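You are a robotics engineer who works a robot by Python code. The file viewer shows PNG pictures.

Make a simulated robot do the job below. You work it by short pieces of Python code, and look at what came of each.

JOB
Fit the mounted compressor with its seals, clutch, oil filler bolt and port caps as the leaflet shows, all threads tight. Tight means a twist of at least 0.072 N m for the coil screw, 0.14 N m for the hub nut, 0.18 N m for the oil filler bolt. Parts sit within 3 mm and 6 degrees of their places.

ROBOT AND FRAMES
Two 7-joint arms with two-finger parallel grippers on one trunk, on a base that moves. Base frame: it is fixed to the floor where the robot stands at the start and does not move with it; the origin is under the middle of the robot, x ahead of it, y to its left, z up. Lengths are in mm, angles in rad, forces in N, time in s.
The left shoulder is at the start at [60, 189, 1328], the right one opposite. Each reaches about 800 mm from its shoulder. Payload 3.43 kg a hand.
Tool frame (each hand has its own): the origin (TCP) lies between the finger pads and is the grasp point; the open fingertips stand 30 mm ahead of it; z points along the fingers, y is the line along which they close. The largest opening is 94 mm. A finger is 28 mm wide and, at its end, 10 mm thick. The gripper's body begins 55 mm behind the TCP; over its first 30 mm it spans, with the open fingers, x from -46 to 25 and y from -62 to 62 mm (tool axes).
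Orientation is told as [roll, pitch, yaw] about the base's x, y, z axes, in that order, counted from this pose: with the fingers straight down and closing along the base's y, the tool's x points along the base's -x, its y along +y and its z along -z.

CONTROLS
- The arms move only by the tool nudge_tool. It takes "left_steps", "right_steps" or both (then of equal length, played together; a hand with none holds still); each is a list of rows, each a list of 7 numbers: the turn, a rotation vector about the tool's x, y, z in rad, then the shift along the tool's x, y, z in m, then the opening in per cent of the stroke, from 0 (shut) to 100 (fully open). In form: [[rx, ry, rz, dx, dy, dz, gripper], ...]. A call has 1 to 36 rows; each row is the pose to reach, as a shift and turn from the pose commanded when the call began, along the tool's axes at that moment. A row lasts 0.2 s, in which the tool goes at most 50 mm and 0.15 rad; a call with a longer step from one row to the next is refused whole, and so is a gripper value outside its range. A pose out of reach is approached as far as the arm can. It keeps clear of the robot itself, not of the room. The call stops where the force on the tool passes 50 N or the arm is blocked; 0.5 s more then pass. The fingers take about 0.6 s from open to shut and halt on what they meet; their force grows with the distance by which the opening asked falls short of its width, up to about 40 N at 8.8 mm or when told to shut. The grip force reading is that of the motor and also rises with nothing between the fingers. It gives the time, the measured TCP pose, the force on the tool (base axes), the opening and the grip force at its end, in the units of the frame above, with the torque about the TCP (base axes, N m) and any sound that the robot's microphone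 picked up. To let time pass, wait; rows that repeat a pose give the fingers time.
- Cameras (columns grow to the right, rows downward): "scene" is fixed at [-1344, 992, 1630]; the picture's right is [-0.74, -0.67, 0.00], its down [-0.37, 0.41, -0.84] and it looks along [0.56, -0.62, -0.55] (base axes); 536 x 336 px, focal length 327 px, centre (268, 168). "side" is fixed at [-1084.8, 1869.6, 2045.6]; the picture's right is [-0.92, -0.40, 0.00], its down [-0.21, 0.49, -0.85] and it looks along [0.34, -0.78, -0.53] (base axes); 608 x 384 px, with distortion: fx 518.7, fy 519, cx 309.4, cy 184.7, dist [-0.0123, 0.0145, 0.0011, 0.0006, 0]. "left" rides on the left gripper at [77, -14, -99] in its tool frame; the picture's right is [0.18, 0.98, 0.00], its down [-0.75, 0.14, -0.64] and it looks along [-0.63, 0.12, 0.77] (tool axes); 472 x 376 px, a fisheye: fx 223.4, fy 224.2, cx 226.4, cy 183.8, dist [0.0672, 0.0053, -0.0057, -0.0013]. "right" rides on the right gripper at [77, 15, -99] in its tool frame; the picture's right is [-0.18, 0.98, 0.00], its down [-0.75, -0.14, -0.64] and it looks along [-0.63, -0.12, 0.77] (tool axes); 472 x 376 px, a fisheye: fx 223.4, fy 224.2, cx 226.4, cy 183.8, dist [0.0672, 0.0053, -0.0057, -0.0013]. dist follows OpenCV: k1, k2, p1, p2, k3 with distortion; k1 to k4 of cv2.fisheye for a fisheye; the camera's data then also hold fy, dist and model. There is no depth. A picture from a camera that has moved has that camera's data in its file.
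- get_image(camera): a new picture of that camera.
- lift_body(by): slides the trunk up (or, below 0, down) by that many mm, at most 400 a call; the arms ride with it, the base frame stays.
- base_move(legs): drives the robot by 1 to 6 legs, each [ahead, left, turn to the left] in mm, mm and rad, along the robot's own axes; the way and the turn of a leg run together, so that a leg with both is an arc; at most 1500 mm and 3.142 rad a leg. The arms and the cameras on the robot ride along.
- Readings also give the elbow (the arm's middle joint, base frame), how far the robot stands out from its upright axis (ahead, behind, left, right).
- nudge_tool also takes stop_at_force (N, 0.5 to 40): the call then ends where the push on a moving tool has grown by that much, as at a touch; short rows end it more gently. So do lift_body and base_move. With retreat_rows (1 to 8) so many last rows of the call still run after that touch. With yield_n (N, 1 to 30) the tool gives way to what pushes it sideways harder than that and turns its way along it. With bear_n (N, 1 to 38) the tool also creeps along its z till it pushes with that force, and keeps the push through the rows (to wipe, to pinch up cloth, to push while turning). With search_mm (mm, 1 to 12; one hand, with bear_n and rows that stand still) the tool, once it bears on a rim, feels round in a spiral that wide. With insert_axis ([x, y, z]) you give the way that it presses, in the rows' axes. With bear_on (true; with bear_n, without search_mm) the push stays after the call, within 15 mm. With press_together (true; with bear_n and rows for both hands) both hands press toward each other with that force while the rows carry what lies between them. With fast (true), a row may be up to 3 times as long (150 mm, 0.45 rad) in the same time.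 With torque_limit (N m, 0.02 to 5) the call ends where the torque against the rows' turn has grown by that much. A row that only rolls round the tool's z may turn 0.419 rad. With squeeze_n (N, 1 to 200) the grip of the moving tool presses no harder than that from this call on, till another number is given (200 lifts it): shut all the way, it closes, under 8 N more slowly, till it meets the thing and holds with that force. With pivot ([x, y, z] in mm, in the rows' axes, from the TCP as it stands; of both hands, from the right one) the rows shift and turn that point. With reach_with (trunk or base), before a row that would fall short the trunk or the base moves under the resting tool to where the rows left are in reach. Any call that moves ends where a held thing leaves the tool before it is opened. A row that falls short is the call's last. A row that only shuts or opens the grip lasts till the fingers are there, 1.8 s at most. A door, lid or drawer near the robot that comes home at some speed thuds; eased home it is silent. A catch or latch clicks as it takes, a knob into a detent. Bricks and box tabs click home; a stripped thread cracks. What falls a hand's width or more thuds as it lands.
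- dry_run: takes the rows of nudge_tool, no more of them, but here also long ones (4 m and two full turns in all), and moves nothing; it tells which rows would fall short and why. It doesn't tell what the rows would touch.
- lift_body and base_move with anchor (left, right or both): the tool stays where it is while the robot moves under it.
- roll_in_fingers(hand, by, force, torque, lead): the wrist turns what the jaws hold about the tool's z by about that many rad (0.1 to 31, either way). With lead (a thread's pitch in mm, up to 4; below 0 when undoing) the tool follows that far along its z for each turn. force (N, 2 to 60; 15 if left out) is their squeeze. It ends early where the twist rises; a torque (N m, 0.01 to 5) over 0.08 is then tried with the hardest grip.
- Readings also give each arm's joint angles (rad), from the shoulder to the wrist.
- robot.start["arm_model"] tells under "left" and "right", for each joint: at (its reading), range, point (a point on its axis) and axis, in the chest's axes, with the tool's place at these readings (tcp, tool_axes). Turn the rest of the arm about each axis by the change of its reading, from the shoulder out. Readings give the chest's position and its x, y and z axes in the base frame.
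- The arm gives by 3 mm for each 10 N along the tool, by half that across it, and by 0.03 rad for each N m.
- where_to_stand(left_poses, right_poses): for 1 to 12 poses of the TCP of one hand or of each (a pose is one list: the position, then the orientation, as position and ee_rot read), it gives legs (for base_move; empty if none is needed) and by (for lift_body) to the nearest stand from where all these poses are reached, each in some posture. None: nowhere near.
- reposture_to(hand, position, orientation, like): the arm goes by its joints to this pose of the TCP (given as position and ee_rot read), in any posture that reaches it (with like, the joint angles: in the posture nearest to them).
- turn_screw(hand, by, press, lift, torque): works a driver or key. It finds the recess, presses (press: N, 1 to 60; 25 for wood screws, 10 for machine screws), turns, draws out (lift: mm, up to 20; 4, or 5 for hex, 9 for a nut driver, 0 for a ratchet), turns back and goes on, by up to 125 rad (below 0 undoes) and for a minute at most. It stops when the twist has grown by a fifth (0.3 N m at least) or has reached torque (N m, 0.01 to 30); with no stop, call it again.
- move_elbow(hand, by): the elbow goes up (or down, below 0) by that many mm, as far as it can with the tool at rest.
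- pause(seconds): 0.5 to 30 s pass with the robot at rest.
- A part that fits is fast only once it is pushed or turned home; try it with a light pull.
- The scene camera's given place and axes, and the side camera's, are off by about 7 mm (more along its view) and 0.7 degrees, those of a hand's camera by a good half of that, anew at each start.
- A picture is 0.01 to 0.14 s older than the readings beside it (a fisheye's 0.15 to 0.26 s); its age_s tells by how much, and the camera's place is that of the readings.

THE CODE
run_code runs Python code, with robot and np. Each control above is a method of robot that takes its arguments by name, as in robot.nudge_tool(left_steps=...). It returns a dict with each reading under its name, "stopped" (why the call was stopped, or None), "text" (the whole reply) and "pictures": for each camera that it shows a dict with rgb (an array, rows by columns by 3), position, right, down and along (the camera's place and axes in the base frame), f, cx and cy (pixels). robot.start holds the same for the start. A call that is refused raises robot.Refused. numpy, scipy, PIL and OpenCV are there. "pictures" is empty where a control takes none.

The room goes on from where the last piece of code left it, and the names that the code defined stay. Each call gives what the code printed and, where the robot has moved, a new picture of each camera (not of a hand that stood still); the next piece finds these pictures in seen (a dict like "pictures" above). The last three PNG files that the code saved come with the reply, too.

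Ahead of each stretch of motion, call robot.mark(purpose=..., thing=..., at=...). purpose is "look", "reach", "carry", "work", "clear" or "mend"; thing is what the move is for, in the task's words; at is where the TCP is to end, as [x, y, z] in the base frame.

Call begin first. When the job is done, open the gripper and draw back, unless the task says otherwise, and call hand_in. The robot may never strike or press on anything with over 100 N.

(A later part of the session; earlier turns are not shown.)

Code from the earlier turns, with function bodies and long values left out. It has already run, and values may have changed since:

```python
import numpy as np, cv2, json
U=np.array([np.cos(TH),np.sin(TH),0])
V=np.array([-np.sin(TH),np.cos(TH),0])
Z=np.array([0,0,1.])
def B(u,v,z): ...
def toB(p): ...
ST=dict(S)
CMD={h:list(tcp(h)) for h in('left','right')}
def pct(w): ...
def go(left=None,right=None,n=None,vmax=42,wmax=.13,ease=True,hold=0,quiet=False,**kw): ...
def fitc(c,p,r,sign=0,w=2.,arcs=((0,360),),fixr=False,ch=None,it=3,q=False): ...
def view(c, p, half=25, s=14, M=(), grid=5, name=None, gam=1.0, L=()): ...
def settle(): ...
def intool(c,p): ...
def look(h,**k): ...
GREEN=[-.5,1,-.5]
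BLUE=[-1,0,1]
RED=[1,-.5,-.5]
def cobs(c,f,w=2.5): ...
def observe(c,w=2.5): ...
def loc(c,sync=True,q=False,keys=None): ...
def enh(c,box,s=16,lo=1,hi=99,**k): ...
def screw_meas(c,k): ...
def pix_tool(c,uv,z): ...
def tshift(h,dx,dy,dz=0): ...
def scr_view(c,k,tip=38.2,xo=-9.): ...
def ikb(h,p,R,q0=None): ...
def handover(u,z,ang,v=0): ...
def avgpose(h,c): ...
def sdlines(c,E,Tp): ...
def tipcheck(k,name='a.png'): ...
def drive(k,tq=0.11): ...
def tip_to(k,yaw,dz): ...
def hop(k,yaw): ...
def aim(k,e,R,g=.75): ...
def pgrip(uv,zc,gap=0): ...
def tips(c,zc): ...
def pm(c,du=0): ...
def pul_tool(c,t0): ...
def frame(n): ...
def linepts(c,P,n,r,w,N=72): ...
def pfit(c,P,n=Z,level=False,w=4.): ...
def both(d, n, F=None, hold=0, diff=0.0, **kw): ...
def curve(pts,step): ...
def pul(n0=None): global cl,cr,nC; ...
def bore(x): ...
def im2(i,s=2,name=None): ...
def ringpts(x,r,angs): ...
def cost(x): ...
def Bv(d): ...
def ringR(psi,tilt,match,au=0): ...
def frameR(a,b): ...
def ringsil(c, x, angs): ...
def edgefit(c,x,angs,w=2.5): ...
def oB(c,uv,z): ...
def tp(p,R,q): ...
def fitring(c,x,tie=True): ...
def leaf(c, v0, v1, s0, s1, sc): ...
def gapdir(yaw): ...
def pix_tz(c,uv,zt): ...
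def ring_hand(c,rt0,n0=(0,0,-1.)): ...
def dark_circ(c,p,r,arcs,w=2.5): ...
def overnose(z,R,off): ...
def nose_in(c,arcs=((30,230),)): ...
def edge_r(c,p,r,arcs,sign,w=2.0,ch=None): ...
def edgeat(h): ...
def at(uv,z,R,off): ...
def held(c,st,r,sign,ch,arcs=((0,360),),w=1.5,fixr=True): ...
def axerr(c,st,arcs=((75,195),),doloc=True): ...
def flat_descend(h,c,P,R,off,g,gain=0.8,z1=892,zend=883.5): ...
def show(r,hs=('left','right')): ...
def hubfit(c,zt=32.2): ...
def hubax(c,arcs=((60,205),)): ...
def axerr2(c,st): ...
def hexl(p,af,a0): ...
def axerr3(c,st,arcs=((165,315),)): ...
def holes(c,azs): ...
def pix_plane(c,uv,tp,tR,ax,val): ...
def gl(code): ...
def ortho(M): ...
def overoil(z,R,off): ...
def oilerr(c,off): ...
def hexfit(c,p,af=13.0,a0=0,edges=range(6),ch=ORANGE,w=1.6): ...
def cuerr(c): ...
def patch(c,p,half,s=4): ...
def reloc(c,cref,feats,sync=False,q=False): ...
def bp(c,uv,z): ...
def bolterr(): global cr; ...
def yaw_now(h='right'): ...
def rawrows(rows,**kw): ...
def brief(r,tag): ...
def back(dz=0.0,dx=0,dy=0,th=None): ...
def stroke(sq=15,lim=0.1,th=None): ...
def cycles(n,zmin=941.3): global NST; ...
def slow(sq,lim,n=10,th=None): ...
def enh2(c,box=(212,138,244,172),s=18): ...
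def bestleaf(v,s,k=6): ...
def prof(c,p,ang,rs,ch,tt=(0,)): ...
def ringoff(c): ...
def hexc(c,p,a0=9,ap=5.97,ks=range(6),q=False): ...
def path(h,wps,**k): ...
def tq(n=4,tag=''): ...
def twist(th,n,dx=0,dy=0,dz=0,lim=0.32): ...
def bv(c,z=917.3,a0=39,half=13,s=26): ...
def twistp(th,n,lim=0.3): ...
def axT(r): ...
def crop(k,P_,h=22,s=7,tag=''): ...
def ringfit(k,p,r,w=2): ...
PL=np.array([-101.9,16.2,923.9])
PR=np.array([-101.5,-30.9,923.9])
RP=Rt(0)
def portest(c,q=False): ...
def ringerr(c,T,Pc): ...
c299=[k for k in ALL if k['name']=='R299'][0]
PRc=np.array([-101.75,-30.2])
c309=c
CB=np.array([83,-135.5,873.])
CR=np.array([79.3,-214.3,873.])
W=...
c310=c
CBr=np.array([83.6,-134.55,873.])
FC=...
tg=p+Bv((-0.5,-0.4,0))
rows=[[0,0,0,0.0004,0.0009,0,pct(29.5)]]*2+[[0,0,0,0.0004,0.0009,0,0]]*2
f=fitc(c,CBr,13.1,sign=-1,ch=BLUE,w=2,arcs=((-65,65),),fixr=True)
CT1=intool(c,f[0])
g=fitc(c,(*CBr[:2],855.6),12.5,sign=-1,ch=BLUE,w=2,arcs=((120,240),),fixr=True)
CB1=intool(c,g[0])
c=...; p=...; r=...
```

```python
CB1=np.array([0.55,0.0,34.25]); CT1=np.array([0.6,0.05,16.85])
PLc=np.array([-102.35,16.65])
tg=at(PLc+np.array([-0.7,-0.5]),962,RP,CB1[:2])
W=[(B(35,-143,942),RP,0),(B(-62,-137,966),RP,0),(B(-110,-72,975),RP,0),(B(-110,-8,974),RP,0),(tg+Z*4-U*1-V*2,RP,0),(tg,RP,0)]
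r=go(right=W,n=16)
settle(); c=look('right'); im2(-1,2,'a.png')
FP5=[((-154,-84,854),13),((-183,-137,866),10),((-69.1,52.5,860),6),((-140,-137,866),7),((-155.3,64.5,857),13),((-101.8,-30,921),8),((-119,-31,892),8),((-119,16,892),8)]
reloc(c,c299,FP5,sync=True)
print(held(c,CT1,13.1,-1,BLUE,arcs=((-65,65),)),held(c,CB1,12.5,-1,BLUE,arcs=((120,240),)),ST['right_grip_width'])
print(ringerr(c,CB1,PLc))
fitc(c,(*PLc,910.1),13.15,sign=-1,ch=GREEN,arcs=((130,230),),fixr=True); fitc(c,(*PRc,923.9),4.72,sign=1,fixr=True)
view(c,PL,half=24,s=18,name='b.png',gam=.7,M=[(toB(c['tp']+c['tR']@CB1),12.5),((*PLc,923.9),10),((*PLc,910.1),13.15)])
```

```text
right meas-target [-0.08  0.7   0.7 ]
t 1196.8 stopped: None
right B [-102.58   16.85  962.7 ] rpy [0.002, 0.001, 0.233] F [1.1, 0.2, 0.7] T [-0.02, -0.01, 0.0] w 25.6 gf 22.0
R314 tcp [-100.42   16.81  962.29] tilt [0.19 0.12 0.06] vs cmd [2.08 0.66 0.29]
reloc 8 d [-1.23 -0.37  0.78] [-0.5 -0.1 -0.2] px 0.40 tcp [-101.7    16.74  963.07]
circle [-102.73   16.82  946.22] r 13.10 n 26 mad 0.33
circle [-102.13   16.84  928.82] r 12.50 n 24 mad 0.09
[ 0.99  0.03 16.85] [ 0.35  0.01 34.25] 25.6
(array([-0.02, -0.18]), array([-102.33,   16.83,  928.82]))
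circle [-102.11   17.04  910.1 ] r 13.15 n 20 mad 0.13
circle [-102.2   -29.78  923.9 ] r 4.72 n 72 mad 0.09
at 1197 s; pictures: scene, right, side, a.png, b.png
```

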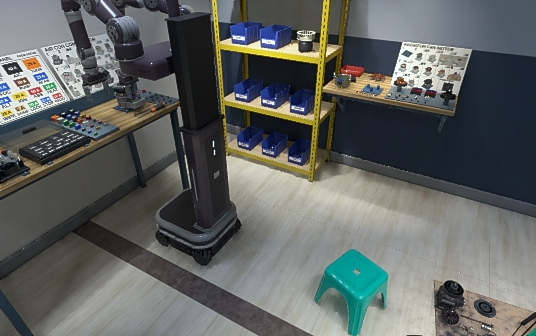

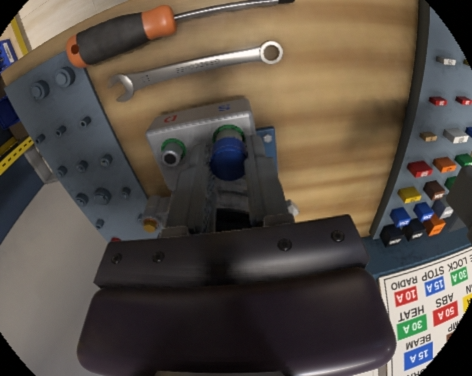

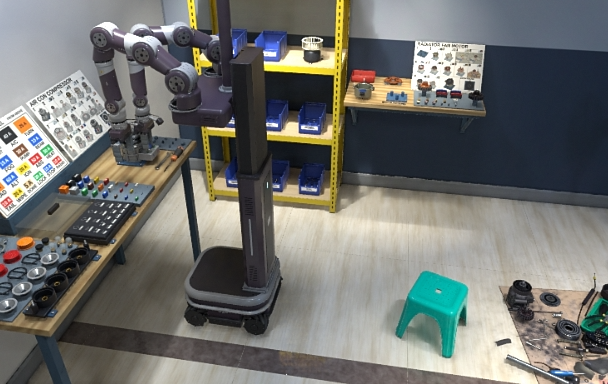

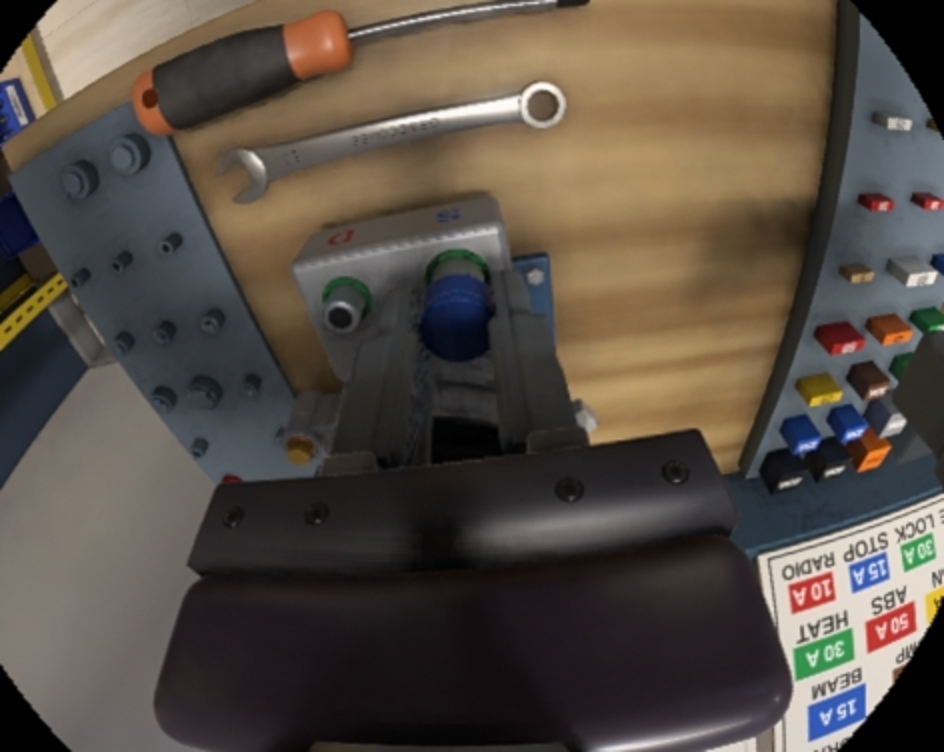

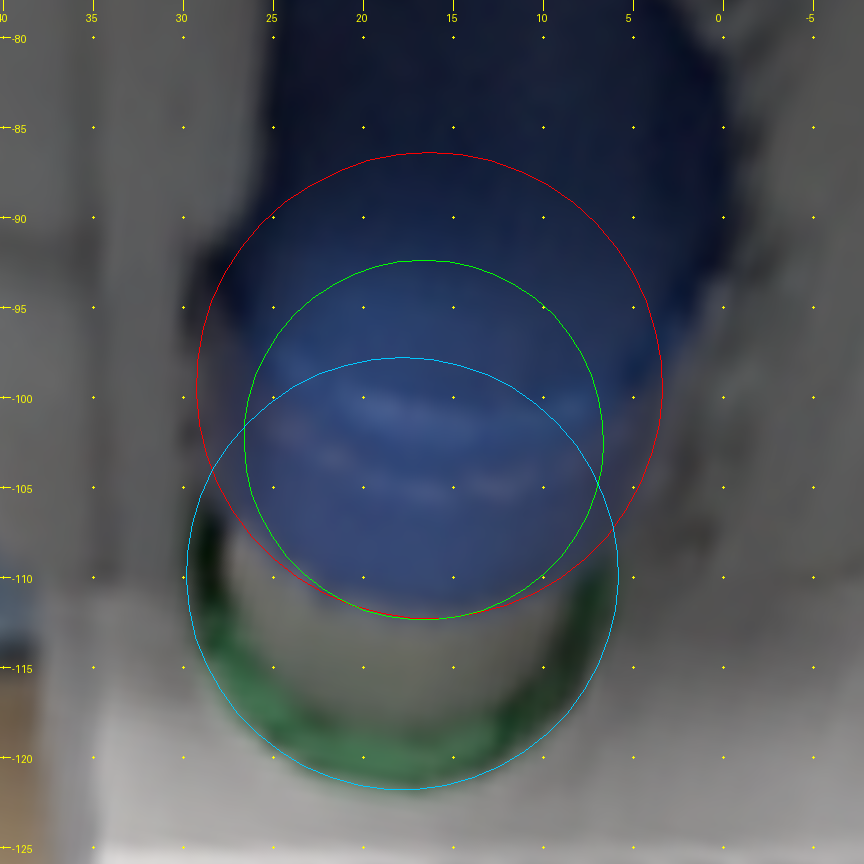

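```python
c314=c
p=CMD['right'][0]
r=go(right=[(p+Bv((0,0,-3.4)),RP,0)],n=3)
settle(); c=look('right'); reloc(c,c314,FP5[:4]+FP5[5:6]+FP5[7:],sync=True)
print(ringerr(c,CB1,PLc))
fitc(c,(*PLc,910.1),13.15,sign=-1,ch=GREEN,arcs=((130,230),),fixr=True); fitc(c,(*PRc,923.9),4.72,sign=1,fixr=True)
```

```text
right meas-target [-1.67  0.33  1.91]
t 1198.1 stopped: None
right B [-102.09   17.15  960.8 ] rpy [0.002, 0.001, 0.233] F [-0.3, -0.9, 0.3] T [-0.03, 0.0, -0.01] w 25.6 gf 22.5
R315 tcp [-103.31   15.92  961.08] tilt [0.11 0.14 0.13] vs cmd [-2.89 -0.89  2.19]
reloc 6 d [ 0.41  0.96 -0.47] [ 0.2 -1.3 -1. ] px 0.11 tcp [-102.7    16.76  960.61]
(array([ 0.94, -0.18]), array([-103.29,   16.83,  926.36]))
circle [-102.45   16.82  910.1 ] r 13.15 n 20 mad 0.10
circle [-102.18  -29.84  923.9 ] r 4.72 n 72 mad 0.15
at 1199 s; pictures: scene, side
```

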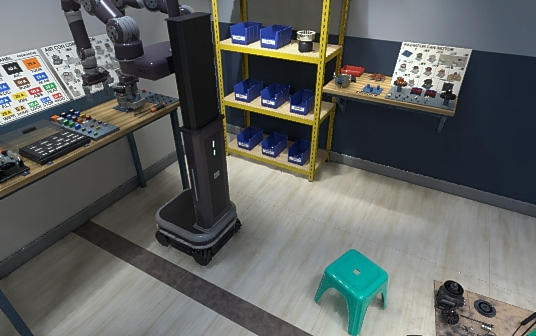

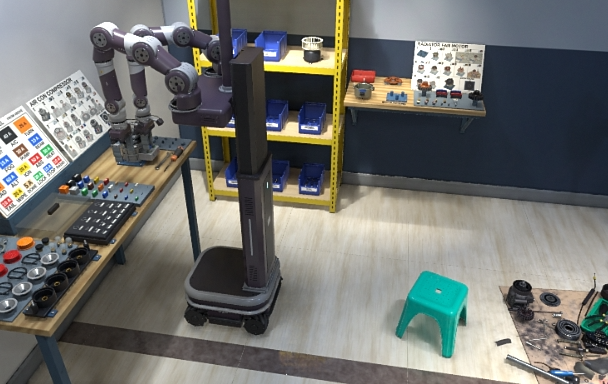

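```python
p=CMD['right'][0]; t1=p+Bv((0.7,-0.1,-1.0)); tg=t1.copy(); tg[2]=942
r=go(right=[(t1,None,0),(tg,None,0)],n=19,ease=False,stop_at_force=5)
r=settle(); print(r['right_mean force']); c=look('right'); reloc(c,c314,FP5[:4]+FP5[5:6]+FP5[7:],sync=True)
print(ringerr(c,CB1,PLc))
print(held(c,CT1,13.1,-1,BLUE,arcs=((-65,65),)),held(c,CB1,12.5,-1,BLUE,arcs=((120,240),)),ST['right_grip_width'])
view(c,(*PLc,912),half=24,s=18,name='b.png',gam=.7,M=[(toB(c['tp']+c['tR']@CB1),12.5),((*PLc,910.1),13.15)])
```

```text
t 1202.1 stopped: stopped in row 15 (right hand): the force on the tool changed by as much as was asked; the commanded pose now lies on the row's line, as far along as the tool got
right B [-102.09   17.15  948.6 ] rpy [0.002, 0.001, 0.233] F [0.5, -0.6, 0.5] T [0.01, -0.01, 0.01] w 25.6 gf 22.5
[0.22, 0.15, 0.64]
R316 tcp [-101.64   17.34  949.  ] tilt [ 0.16  0.19 -0.01] vs cmd [0.45 0.2  0.4 ]
reloc 6 d [-0.61 -0.76 -1.18] [-0.3 -1.   1.3] px 0.19 tcp [-102.41   16.75  947.81]
(array([ 0.69, -0.18]), array([-103.04,   16.83,  913.57]))
circle [-103.09   16.97  930.97] r 13.10 n 26 mad 0.27
circle [-103.11   16.59  913.57] r 12.50 n 24 mad 0.11
[ 0.63  0.19 16.85] [ 0.61 -0.24 34.25] 25.6
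at 1203 s; pictures: scene, right, side, b.png
```

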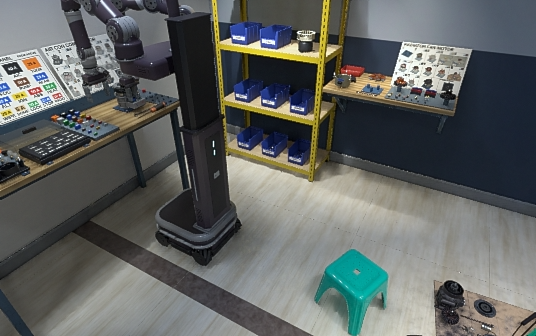

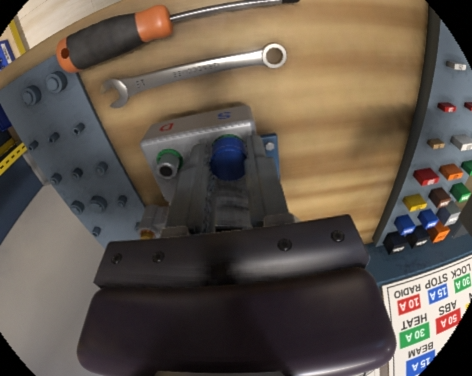

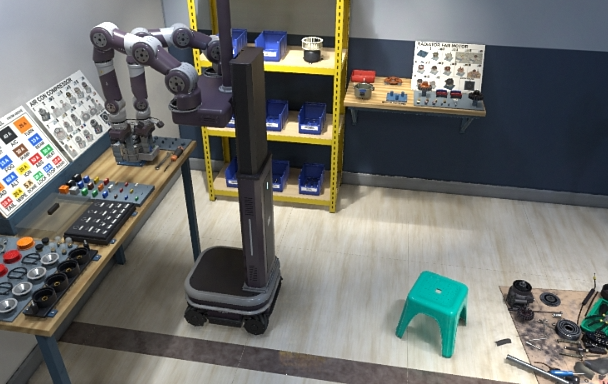

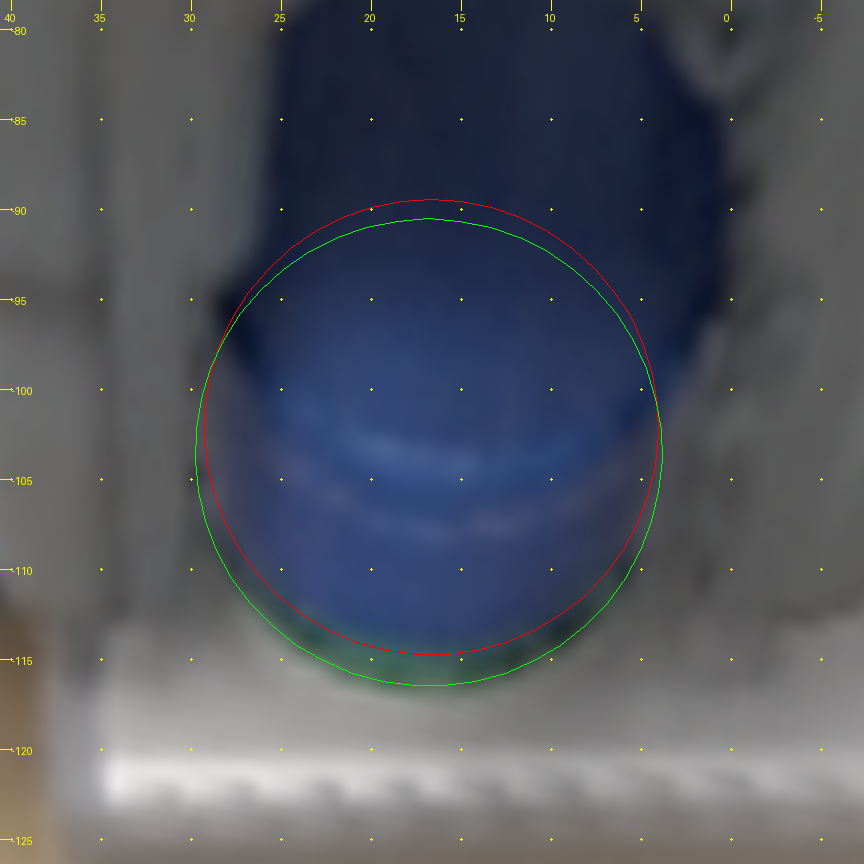

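```python
robot.mark(purpose='work',thing='blue port cap',at=list(map(float,B(-102,16.7,945.5))))
for k in range(3):
    r=rawrows([[0,0,0,-0.0001,0,0.001*j,0] for j in (1,2)]+[[0,0,0,-0.0001,0,0.002,0]]*2); brief(r,'press'); print(r.get('right_mean force'),[l for l in r['text'].split('\n') if 'heard' in l])
    if r['stopped'] or r['right_mean force'][2]>13: break
c=look('right',sync=False); reloc(c,c314,FP5[:4]+FP5[5:6]+FP5[7:])
print(ringerr(c,CB1,PLc))
print(held(c,CT1,13.1,-1,BLUE,arcs=((-65,65),)),held(c,CB1,12.5,-1,BLUE,arcs=((120,240),)),ST['right_grip_width'])
view(c,(*PLc,912),half=24,s=18,name='b.png',gam=.7,M=[(toB(c['tp']+c['tR']@CB1),12.5),((*PLc,910.1),13.15)])
```

```text
press t 1203.5 p [-103.5   17.1  948.5] yaw 0.0 F [0.2, -1.1, 6.0] Tz -0.01 w 25.6 gf 22.0  
[0.44, -0.94, 5.03] []
press t 1204.4 p [-103.3   17.2  948.5] yaw 0.0 F [0.1, -1.2, 9.3] Tz -0.02 w 25.6 gf 22.3  
[-0.26, -1.2, 8.39] []
press t 1205.3 p [-102.2   18.4  948.7] yaw 0.0 F [-0.4, -2.1, 12.0] Tz 0.0 w 25.6 gf 21.6  
[-0.36, -2.4, 13.58] ['heard: snap']
R317 tcp [-103.89   16.84  945.3 ] tilt [0.21 0.11 0.05] vs cmd [-1.68 -1.57 -3.4 ]
reloc 6 d [1.11 0.26 1.08] [-0.5 -1.2  0.9] px 0.19 tcp [-102.75   16.84  946.39]
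(array([ 0.98, -0.28]), array([-103.33,   16.93,  912.14]))
circle [-103.65   16.55  929.54] r 13.10 n 26 mad 0.31
circle [-103.25   16.93  912.14] r 12.50 n 24 mad 0.09
[ 0.89 -0.34 16.85] [ 0.48 -0.   34.25] 25.6
at 1205 s; pictures: scene, side, b.png
```

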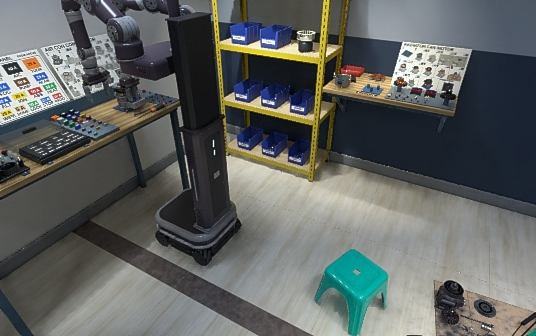

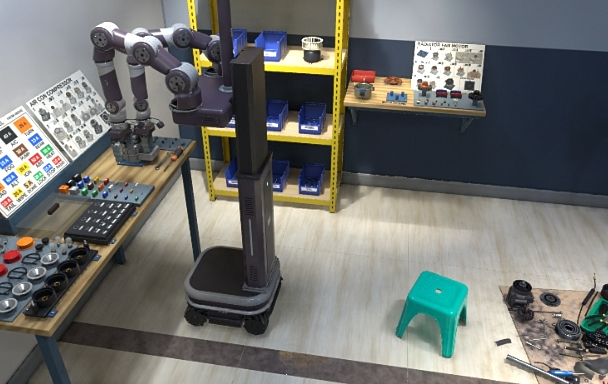

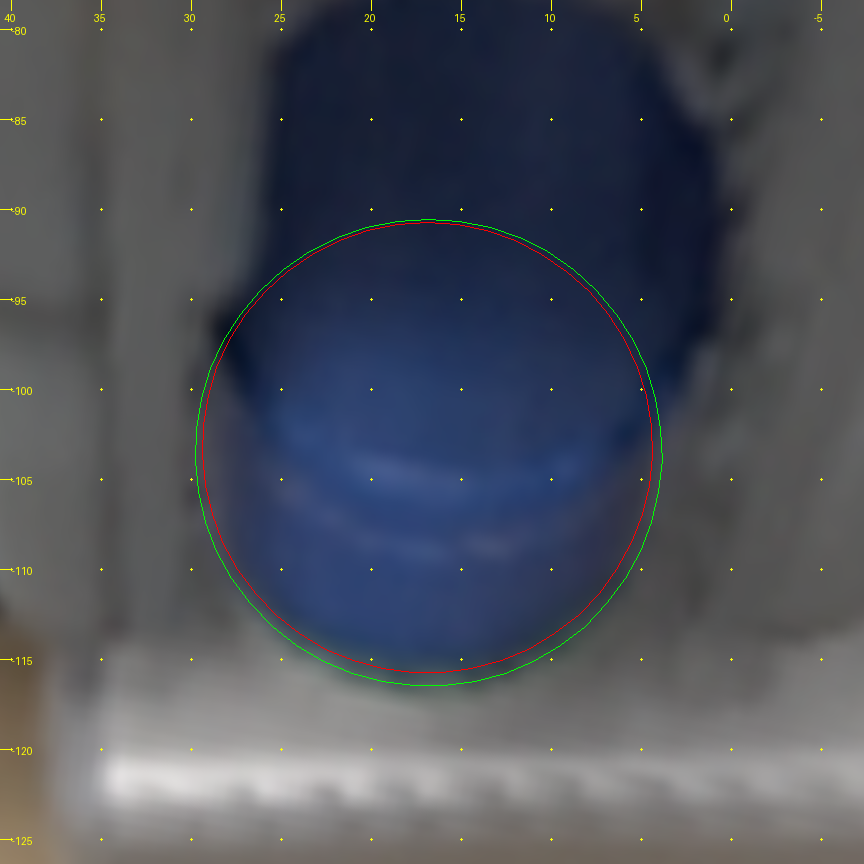

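```python
r=rawrows([[0,0,0,0,0,-0.003,0],[0,0,0,0,0,-0.006,0]]+[[0,0,0,0,0,-0.006,0]]*2); brief(r,'pull'); print(r.get('right_mean force'),[l for l in r['text'].split('\n') if 'heard' in l])
c=look('right',sync=False); reloc(c,c314,FP5[:4]+FP5[5:6]+FP5[7:])
print(ringerr(c,CB1,PLc))
print(held(c,CT1,13.1,-1,BLUE,arcs=((-65,65),)),held(c,CB1,12.5,-1,BLUE,arcs=((120,240),)),ST['right_grip_width'])
```

```text
pull t 1206.2 p [-102.1   18.4  948.7] yaw 0.1 F [-2.5, 2.2, -7.8] Tz -0.03 w 25.6 gf 21.9  
[-2.61, 1.75, -6.24] []
R318 tcp [-103.76   16.81  945.38] tilt [0.21 0.2  0.08] vs cmd [-1.65 -1.57 -3.32]
reloc 6 d [0.94 0.22 1.11] [-0.4 -1.2  0.7] px 0.19 tcp [-102.79   16.81  946.48]
(array([ 1.08, -0.26]), array([-103.43,   16.91,  912.23]))
circle [-103.76   16.92  929.63] r 13.10 n 26 mad 0.20
circle [-103.38   16.89  912.23] r 12.50 n 24 mad 0.11
[ 0.93  0.07 16.85] [ 0.5  -0.02 34.25] 25.6
at 1206 s; pictures: scene, side
```

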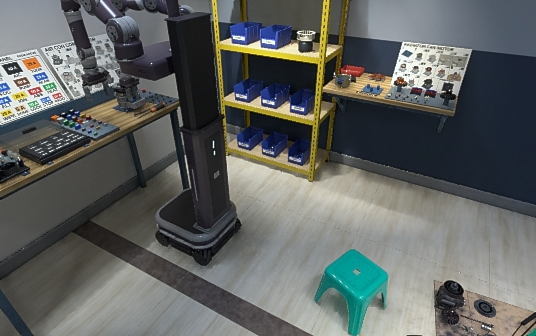

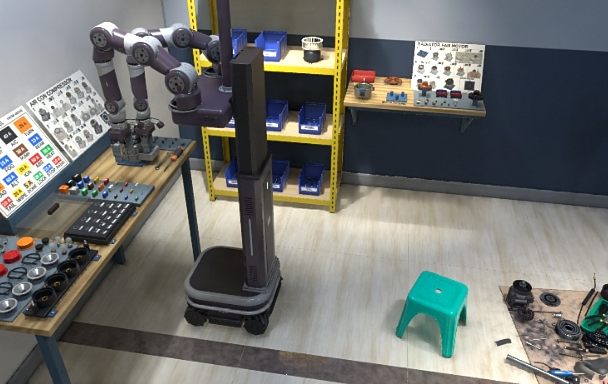

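```python
robot.mark(purpose='clear',thing='blue port cap',at=list(map(float,B(-104,16.7,968))))
r=rawrows([[0,0,0,0,0,0.0012,0],[0,0,0,0,0,0.0012,pct(32)],[0,0,0,0,0,-0.006,pct(32)],[0,0,0,0.0005,0,-0.014,pct(32)],[0,0,0,0.002,0,-0.020,pct(32)]]); brief(r,'up')
c=look('right'); c319=c; reloc(c,c314,FP5[:4]+FP5[5:6]+FP5[7:],sync=True)
fitc(c,(*PLc,929.5),13.1,sign=-1,ch=BLUE,arcs=((-65,65),),fixr=True); fitc(c,(*PLc,912),12.5,sign=-1,ch=BLUE,arcs=((120,240),),fixr=True)
view(c,(*PLc,912),half=24,s=18,name='b.png',gam=.7,M=[((*PLc,912),12.5),((*PLc,910.1),13.15),((*PLc,929.5),13.1)])
tg=B(CR[0],CR[1],909)
robot.mark(purpose='reach',thing='red port cap',at=list(map(float,B(CR[0],CR[1],891))))
W=[(B(-112,-25,975),RP,pct(32)),(B(-103,-95,970),RP,pct(32)),(B(-48,-172,957),RP,pct(32)),(B(38,-210,934),RP,pct(32)),(tg+Z*8-U*6,RP,pct(32)),(tg,RP,pct(32))]
r=go(right=W,n=17)
settle(); c=look('right'); im2(-1,2,'a.png'); c320=c
f=fitc(c,CR,10.6,sign=-1,ch=RED,w=3,arcs=((-80,80),)); print(intool(c,f[0]))
g=fitc(c,(CR[0],CR[1],855.6),10,sign=-1,ch=RED,w=3,arcs=((110,250),))
view(c,CR,half=30,s=14,name='c.png',gam=.7,M=[(f[0],f[1]),((f[0][0],f[0][1],855.6),g[1])])
```

```text
up t 1207.5 p [-103.3   18.8  967.6] yaw 0.1 F [-0.1, -0.5, -0.5] Tz 0.02 w 31.9 gf 0.1  
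R319 tcp [-102.41   16.52  967.44] tilt [0.18 0.16 0.12] vs cmd [ 0.84 -2.24 -0.16]
reloc 5 d [-1.35  0.83 -2.1 ] [1.5 0.1 0.3] px 0.12 tcp [-103.54   17.64  965.34]
circle [-103.52   16.84  929.5 ] r 13.10 n 26 mad 0.12
circle [-103.23   17.02  912.  ] r 12.50 n 24 mad 0.08
right meas-target [-0.88  0.94  0.2 ]
t 1211.3 stopped: None
right B [  78.42 -213.36  909.2 ] rpy [0.0, 0.003, 0.234] F [-0.7, -0.2, -0.7] T [0.02, -0.01, 0.02] w 31.9 gf 0.1
R320 tcp [  77.65 -212.22  910.05] tilt [-0.01  0.12  0.14] vs cmd [-1.65  2.08  1.05]
circle [  80.31 -214.58  873.  ] r 10.57 n 32 mad 0.09
[-2.73 -2.35 37.04]
circle [  80.72 -214.49  855.6 ] r 10.35 n 28 mad 0.03
at 1212 s; pictures: scene, right, side, b.png, a.png, c.png
```

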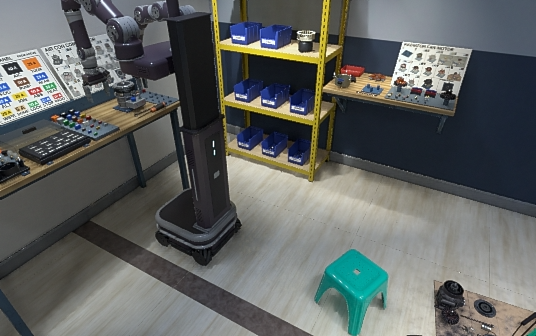

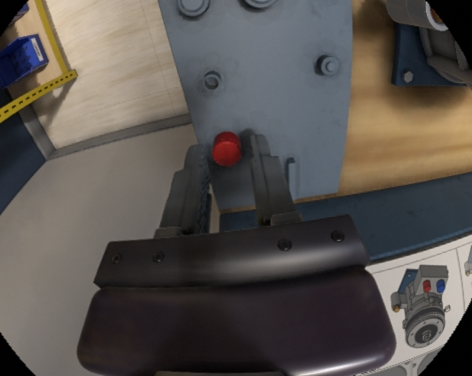

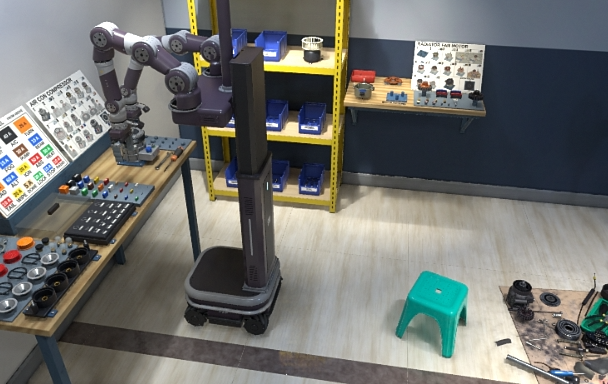

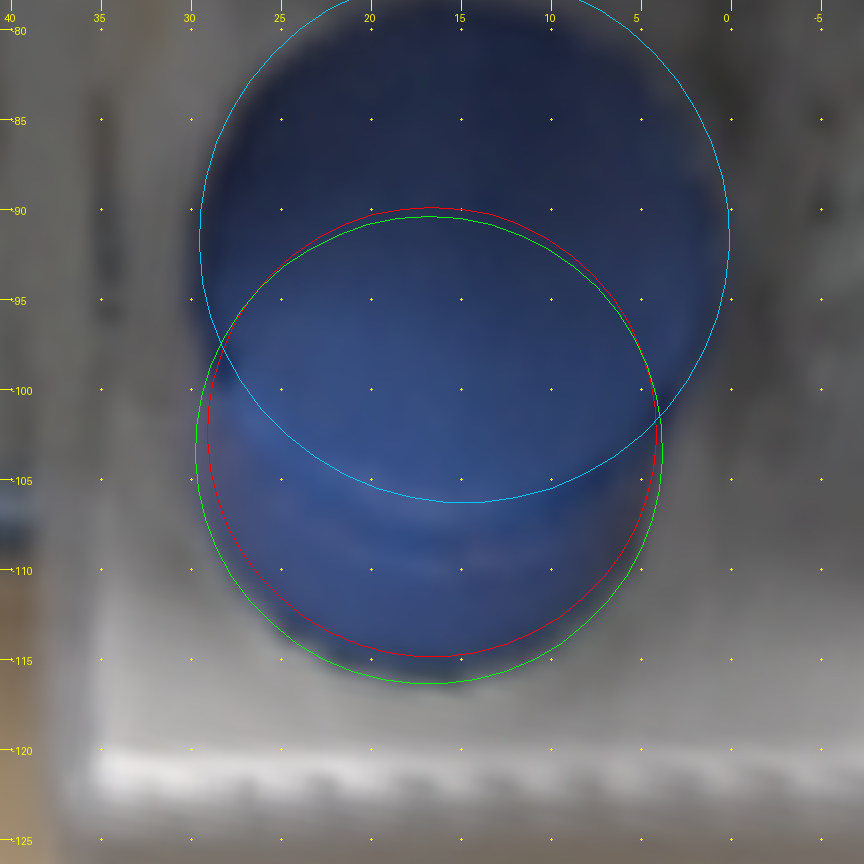

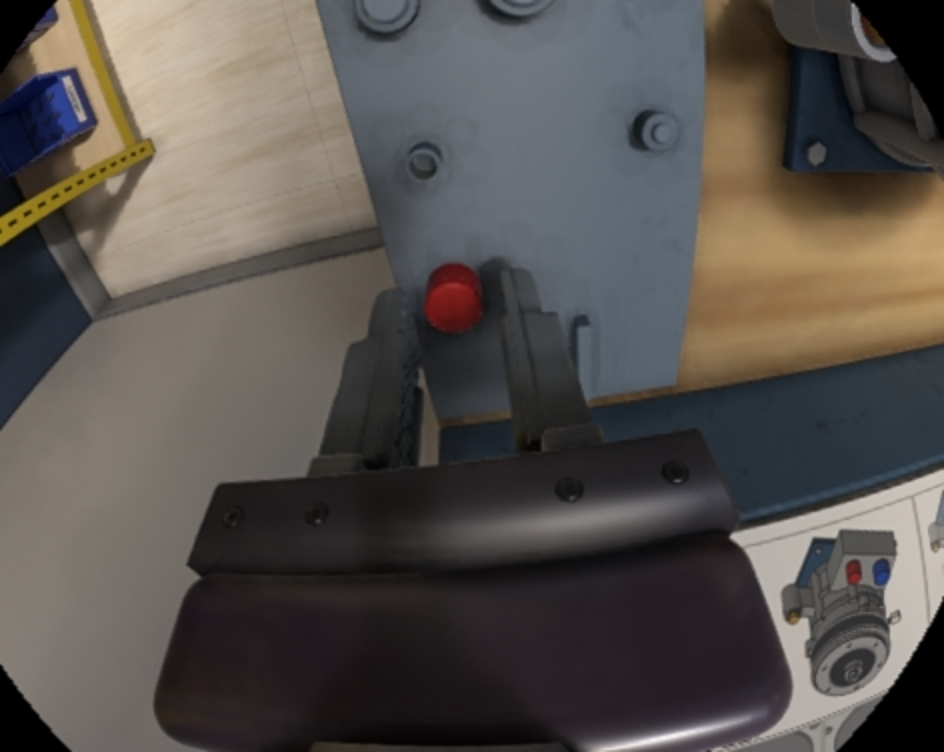

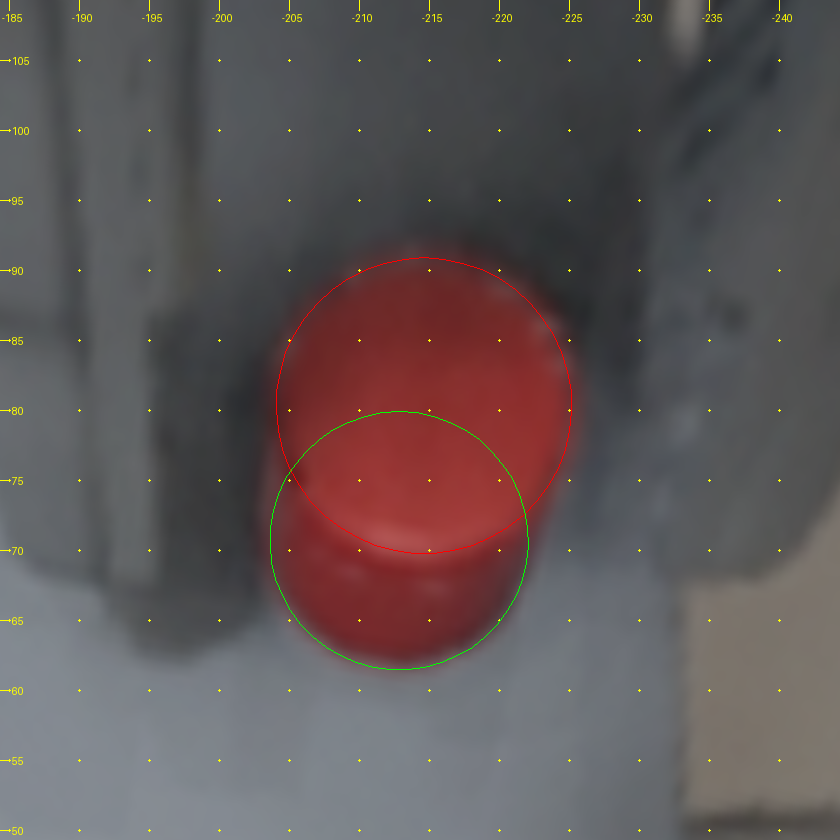

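```python
CRr=np.array([80.45,-214.55,873.])
FC2=[((27.5,-136.5,866),8),((27.8,-216.2,866),9),((37,-64,860),7),((106,-186,862),7)]
p=CMD['right'][0]
t1=p+Bv((2.0,-1.8,-6)); tg=p+Bv((2.3,-2.0,0)); tg[2]=891.5
r=go(right=[(t1,RP,pct(31)),(tg,RP,pct(28.5))],n=6,stop_at_force=4)
settle(); c=look('right'); reloc(c,c320,FC2,sync=True)
f=fitc(c,CRr,10.6,sign=-1,ch=RED,w=2,arcs=((-80,80),),fixr=True); e=intool(c,f[0]); print(e)
```

```text
right meas-target [-1.33 -1.34  2.2 ]
t 1213.9 stopped: None
right B [  78.62 -215.57  893.7 ] rpy [-0.002, 0.003, 0.237] F [-0.5, 0.2, -0.7] T [-0.02, -0.01, -0.02] w 28.7 gf 0.0
R321 tcp [  79.53 -217.49  893.52] tilt [-0.05  0.22  0.21] vs cmd [-0.42 -3.27  2.02]
reloc 3 d [-0.1   1.18  0.02] [-2.2 -0.1 -0.5] px 0.06 tcp [  79.7  -216.32  893.54]
circle [  80.24 -214.57  873.  ] r 10.60 n 32 mad 0.09
[-0.63  1.81 20.54]
at 1214 s; pictures: scene, right, side
```

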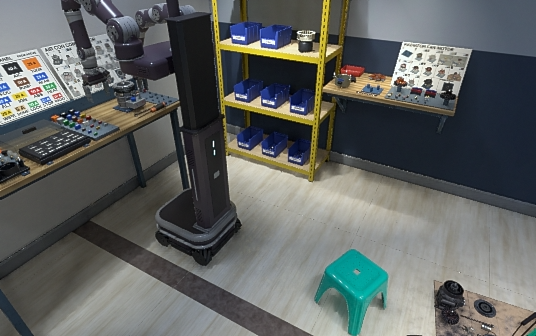

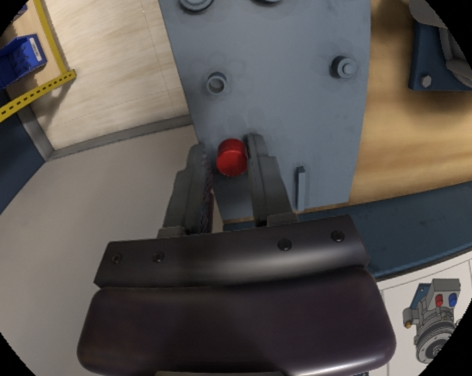

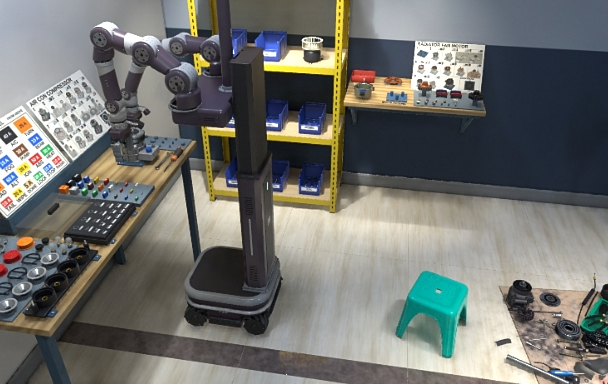

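```python
rows=[[0,0,0,-0.0003,0.0008,0.0012,pct(28.5)],[0,0,0,-0.0004,0.0014,0.0022,pct(25)],[0,0,0,-0.0004,0.0014,0.0022,pct(25)]]+[[0,0,0,-0.0004,0.0014,0.0022,0]]*2
r=rawrows(rows,squeeze_n=24); brief(r,'close')
c=look('right'); reloc(c,c320,FC2,sync=True)
f=fitc(c,CRr,10.6,sign=-1,ch=RED,w=2,arcs=((-65,65),),fixr=True); CT2=intool(c,f[0]); print(CT2)
g=fitc(c,(*CRr[:2],855.6),10.2,sign=-1,ch=RED,w=2,arcs=((120,240),),fixr=True); CB2=intool(c,g[0]); print(CB2)
if not r['stopped'] and 17<r['right_grip_width']<23:
    robot.mark(purpose='carry',thing='red port cap',at=list(map(float,B(PR[0],PR[1],947))))
    p=CMD['right'][0]
    r=go(right=[(p+Z*20,None,0)],n=4,stop_at_force=8)
    c=look('right',sync=False)
    print(held(c,CT2,10.6,-1,RED,arcs=((-65,65),)),held(c,CB2,10.2,-1,RED,arcs=((120,240),)),ST['right_grip_width'],ST['right_grip_force'])
```

```text
close t 1215.7 p [  81.6 -214.9  889.9] yaw 0.2 F [1.1, 1.1, 0.3] Tz 0.0 w 21.1 gf 24.3  
R322 tcp [  79.73 -216.37  888.22] tilt [-0.02  0.37  0.18] vs cmd [-1.91 -1.42 -1.68]
reloc 3 d [1.74 1.8  2.  ] [-0.8  0.1 -0.4] px 0.04 tcp [  81.83 -215.01  890.21]
circle [  81.11 -215.3   873.  ] r 10.60 n 26 mad 0.10
[ 0.61 -0.27 17.22]
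circle [  81.72 -214.98  855.6 ] r 10.20 n 24 mad 0.09
[-0.12  0.07 34.61]
right meas-target [1.33 1.14 1.58]
t 1217.0 stopped: None
right B [  81.06 -215.22  909.8 ] rpy [-0.003, 0.004, 0.236] F [-0.7, 0.0, -0.5] T [-0.01, -0.03, -0.02] w 21.1 gf 24.1
R323 tcp [  82.22 -216.14  908.27] tilt [0.   0.32 0.2 ] vs cmd [2.49 0.23 0.06]
circle [  81.4  -216.32  891.06] r 10.60 n 26 mad 0.17
circle [  81.8  -216.21  873.66] r 10.20 n 24 mad 0.08
[ 0.72 -0.18 17.22] [ 0.23 -0.07 34.62] 21.1 24.1
at 1217 s; pictures: scene, right, side
```

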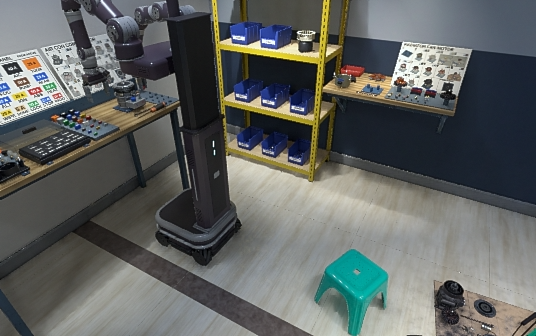

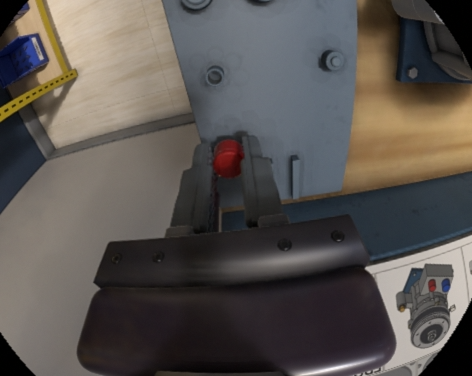

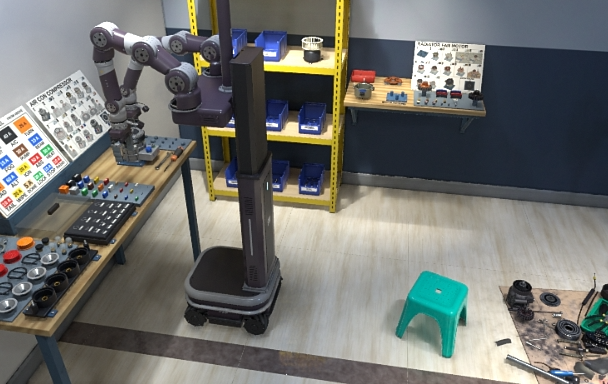

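```python
CB2=np.array([-0.1,-0.1,34.6]); CT2=np.array([0.7,-0.2,17.2])
PRc=np.array([-101.95,-30.2])
tg=at(PRc+np.array([-0.3,-0.7]),961.5,RP,CB2[:2])
W=[(B(38,-208,936),RP,0),(B(-48,-168,960),RP,0),(B(-100,-95,971),RP,0),(B(-105,-48,970),RP,0),(tg+Z*4-U*0.5-V*2,RP,0),(tg,RP,0)]
r=go(right=W,n=16)
settle(); c=look('right'); im2(-1,2,'a.png')
FP6=[((-154,-84,854),13),((-183,-137,866),10),((-140,-137,866),7),((-119,16,892),8),((-119,-31,892),8),((-77,-137,866),8),((-155.5,-5,854),12)]
reloc(c,c309,FP6,sync=True)
print(held(c,CT2,10.6,-1,RED,arcs=((-65,65),)),held(c,CB2,10.5,-1,RED,arcs=((120,240),)),ST['right_grip_width'])
print(ringerr(c,CB2,PRc))
fitc(c,(*PRc,910.1),10.6,sign=-1,ch=GREEN,arcs=((130,230),),fixr=True); fitc(c309,(*PRc,910.1),10.6,sign=-1,ch=GREEN,arcs=((130,230),),fixr=True)
view(c,PR,half=24,s=18,name='b.png',gam=.7,M=[(toB(c['tp']+c['tR']@CB2),10.5),((*PRc,923.9),7.5),((*PRc,910.1),10.6)])
```

```text
right meas-target [0.56 3.17 1.6 ]
t 1220.5 stopped: None
right B [-101.79  -27.63  963.1 ] rpy [-0.002, -0.003, 0.227] F [1.1, 0.7, -0.5] T [0.01, -0.01, -0.02] w 21.1 gf 24.3
R324 tcp [-102.16  -28.22  963.36] tilt [ 0.04 -0.05 -0.2 ] vs cmd [0.19 2.58 1.86]
reloc 6 d [ 0.31  0.36 -1.13] [ 0.2 -2.  -1.1] px 0.47 tcp [-101.78  -27.95  962.23]
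circle [-102.4   -28.32  945.03] r 10.60 n 26 mad 0.19
circle [-101.56  -27.93  927.64] r 10.50 n 24 mad 0.09
[ 0.66 -0.38 17.2 ] [-0.12  0.   34.6 ] 21.1
(array([-0.37, -2.17]), array([-101.58,  -28.03,  927.64]))
circle [-101.61  -29.87  910.1 ] r 10.60 n 20 mad 0.09
circle [-101.54  -29.85  910.1 ] r 10.60 n 20 mad 0.10
at 1221 s; pictures: scene, right, side, a.png, b.png
```

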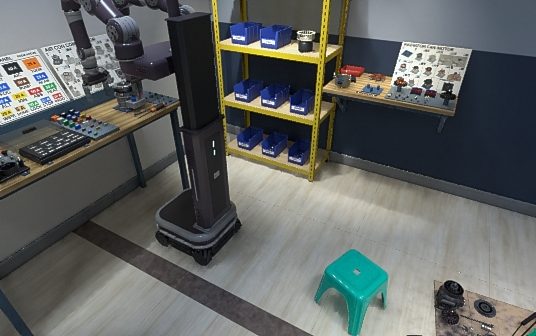

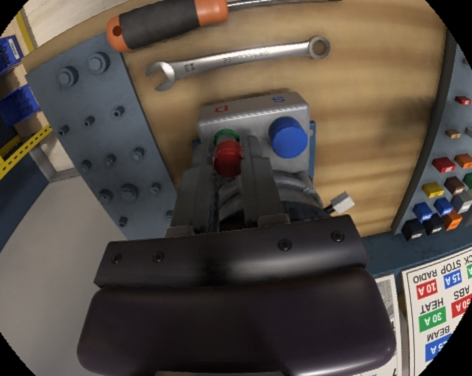

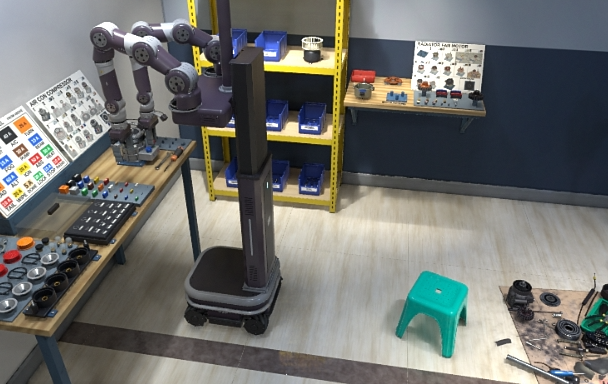

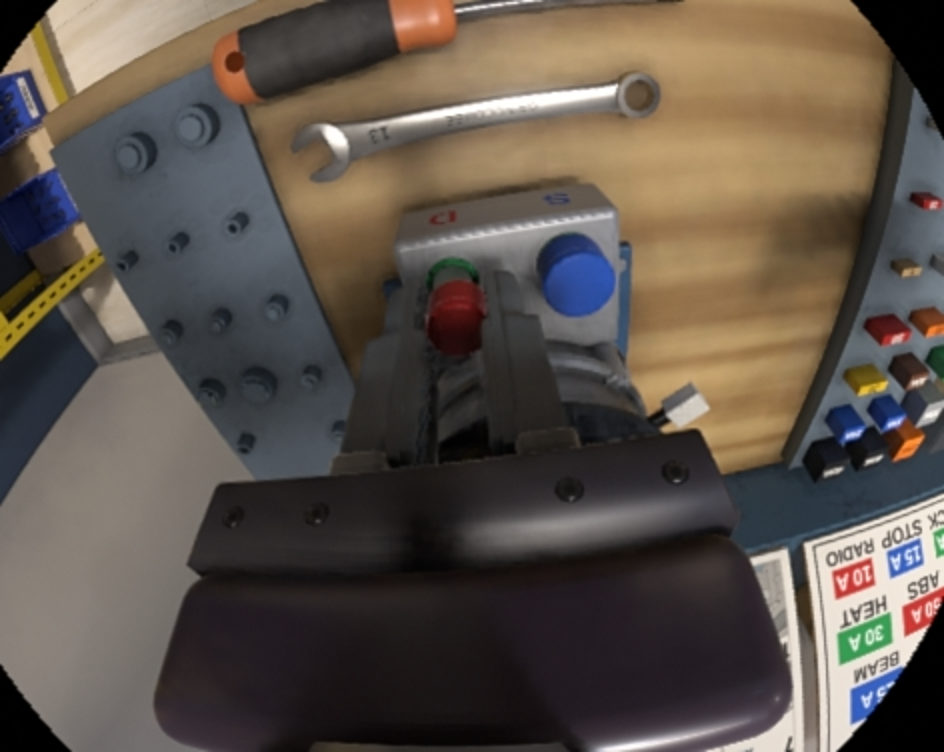

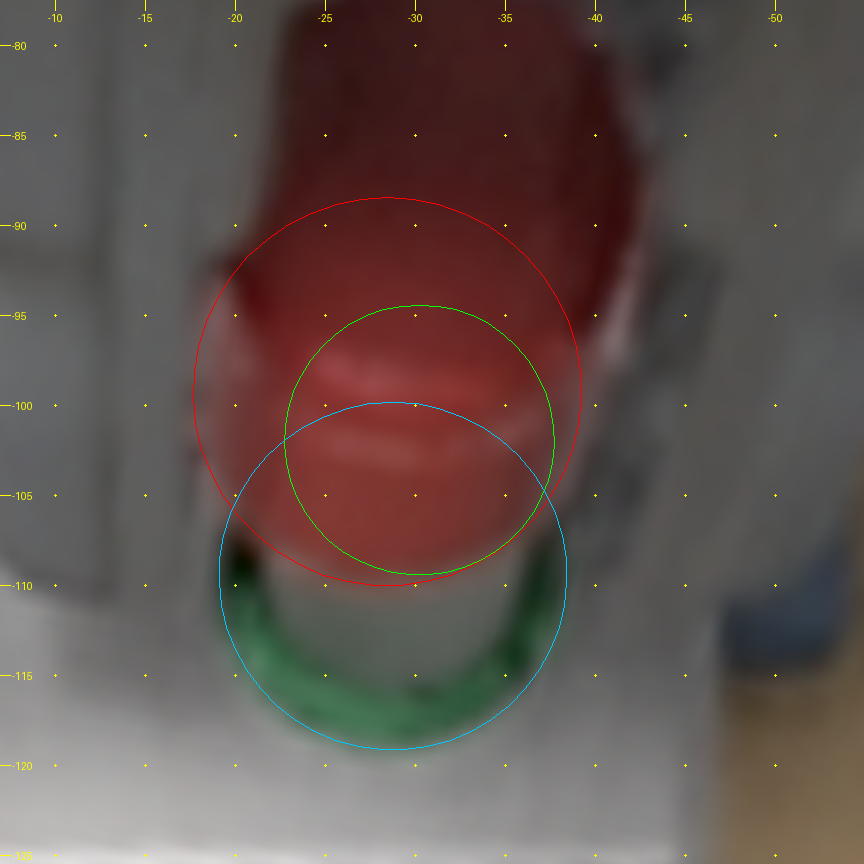

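```python
c324=c
e,pr=ringerr(c,CB2,PRc); p=CMD['right'][0]
r=go(right=[(p+Bv((*(0.7*e),-1.6)),RP,0)],n=3)
settle(); c=look('right'); FP7=FP6[:4]+FP6[5:6]+[((-102.4,16.7,925),16)]; reloc(c,c324,FP7,sync=True)
print(ringerr(c,CB2,PRc))
fitc(c,(*PRc,910.1),10.6,sign=-1,ch=GREEN,arcs=((130,230),),fixr=True)
```

```text
right meas-target [ 0.4  -0.19 -0.96]
t 1221.7 stopped: None
right B [-102.02  -29.93  960.8 ] rpy [-0.002, -0.004, 0.228] F [-0.7, 0.2, -0.3] T [0.0, 0.02, 0.03] w 21.1 gf 23.9
R325 tcp [-101.68  -29.96  960.51] tilt [-0.16 -0.05 -0.16] vs cmd [ 0.74 -0.22 -1.25]
reloc 6 d [ 0.54 -0.12 -0.09] [ 0.8  0.1 -1.6] px 0.18 tcp [-101.18  -30.21  960.42]
(array([-0.9 ,  0.18]), array([-101.05,  -30.38,  925.82]))
circle [-101.63  -29.93  910.1 ] r 10.60 n 20 mad 0.02
at 1222 s; pictures: scene, side
```

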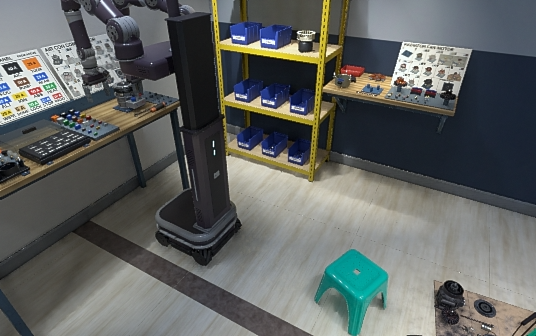

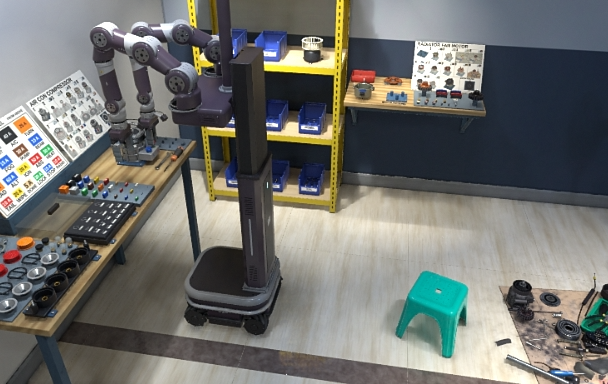

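```python
p=CMD['right'][0]; t1=p+Bv((-0.55,0.15,-0.8)); tg=t1.copy(); tg[2]=942
r=go(right=[(t1,None,0),(tg,None,0)],n=19,ease=False,stop_at_force=5)
r=settle(); print(r['right_mean force']); c=look('right'); reloc(c,c324,FP7,sync=True)
print(ringerr(c,CB2,PRc))
print(held(c,CT2,10.6,-1,RED,arcs=((-65,65),)),held(c,CB2,10.5,-1,RED,arcs=((120,240),)),ST['right_grip_width'])
view(c,(*PRc,912),half=24,s=18,name='b.png',gam=.7,M=[(toB(c['tp']+c['tR']@CB2),10.5),((*PRc,910.1),10.6)])
```

```text
t 1226.0 stopped: stopped in row 16 (right hand): the force on the tool changed by as much as was asked; the commanded pose now lies on the row's line, as far along as the tool got
right B [-102.44  -27.78  948.1 ] rpy [-0.004, -0.004, 0.228] F [-0.2, 0.0, -0.9] T [0.01, 0.01, 0.01] w 21.1 gf 23.4
[0.26, 0.16, 1.43]
R326 tcp [-102.49  -29.97  948.28] tilt [-0.21 -0.16 -0.19] vs cmd [-0.05 -2.19  0.18]
reloc 5 d [ 0.14  0.3  -0.93] [1.2 0.2 0. ] px 0.25 tcp [-102.28  -29.7   947.35]
(array([ 0.12, -0.31]), array([-102.07,  -29.89,  912.75]))
circle [-102.99  -30.06  930.15] r 10.60 n 26 mad 0.14
circle [-102.07  -29.97  912.75] r 10.50 n 24 mad 0.10
[ 0.76 -0.32 17.2 ] [-0.11 -0.18 34.6 ] 21.1
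at 1226 s; pictures: scene, right, side, b.png
```

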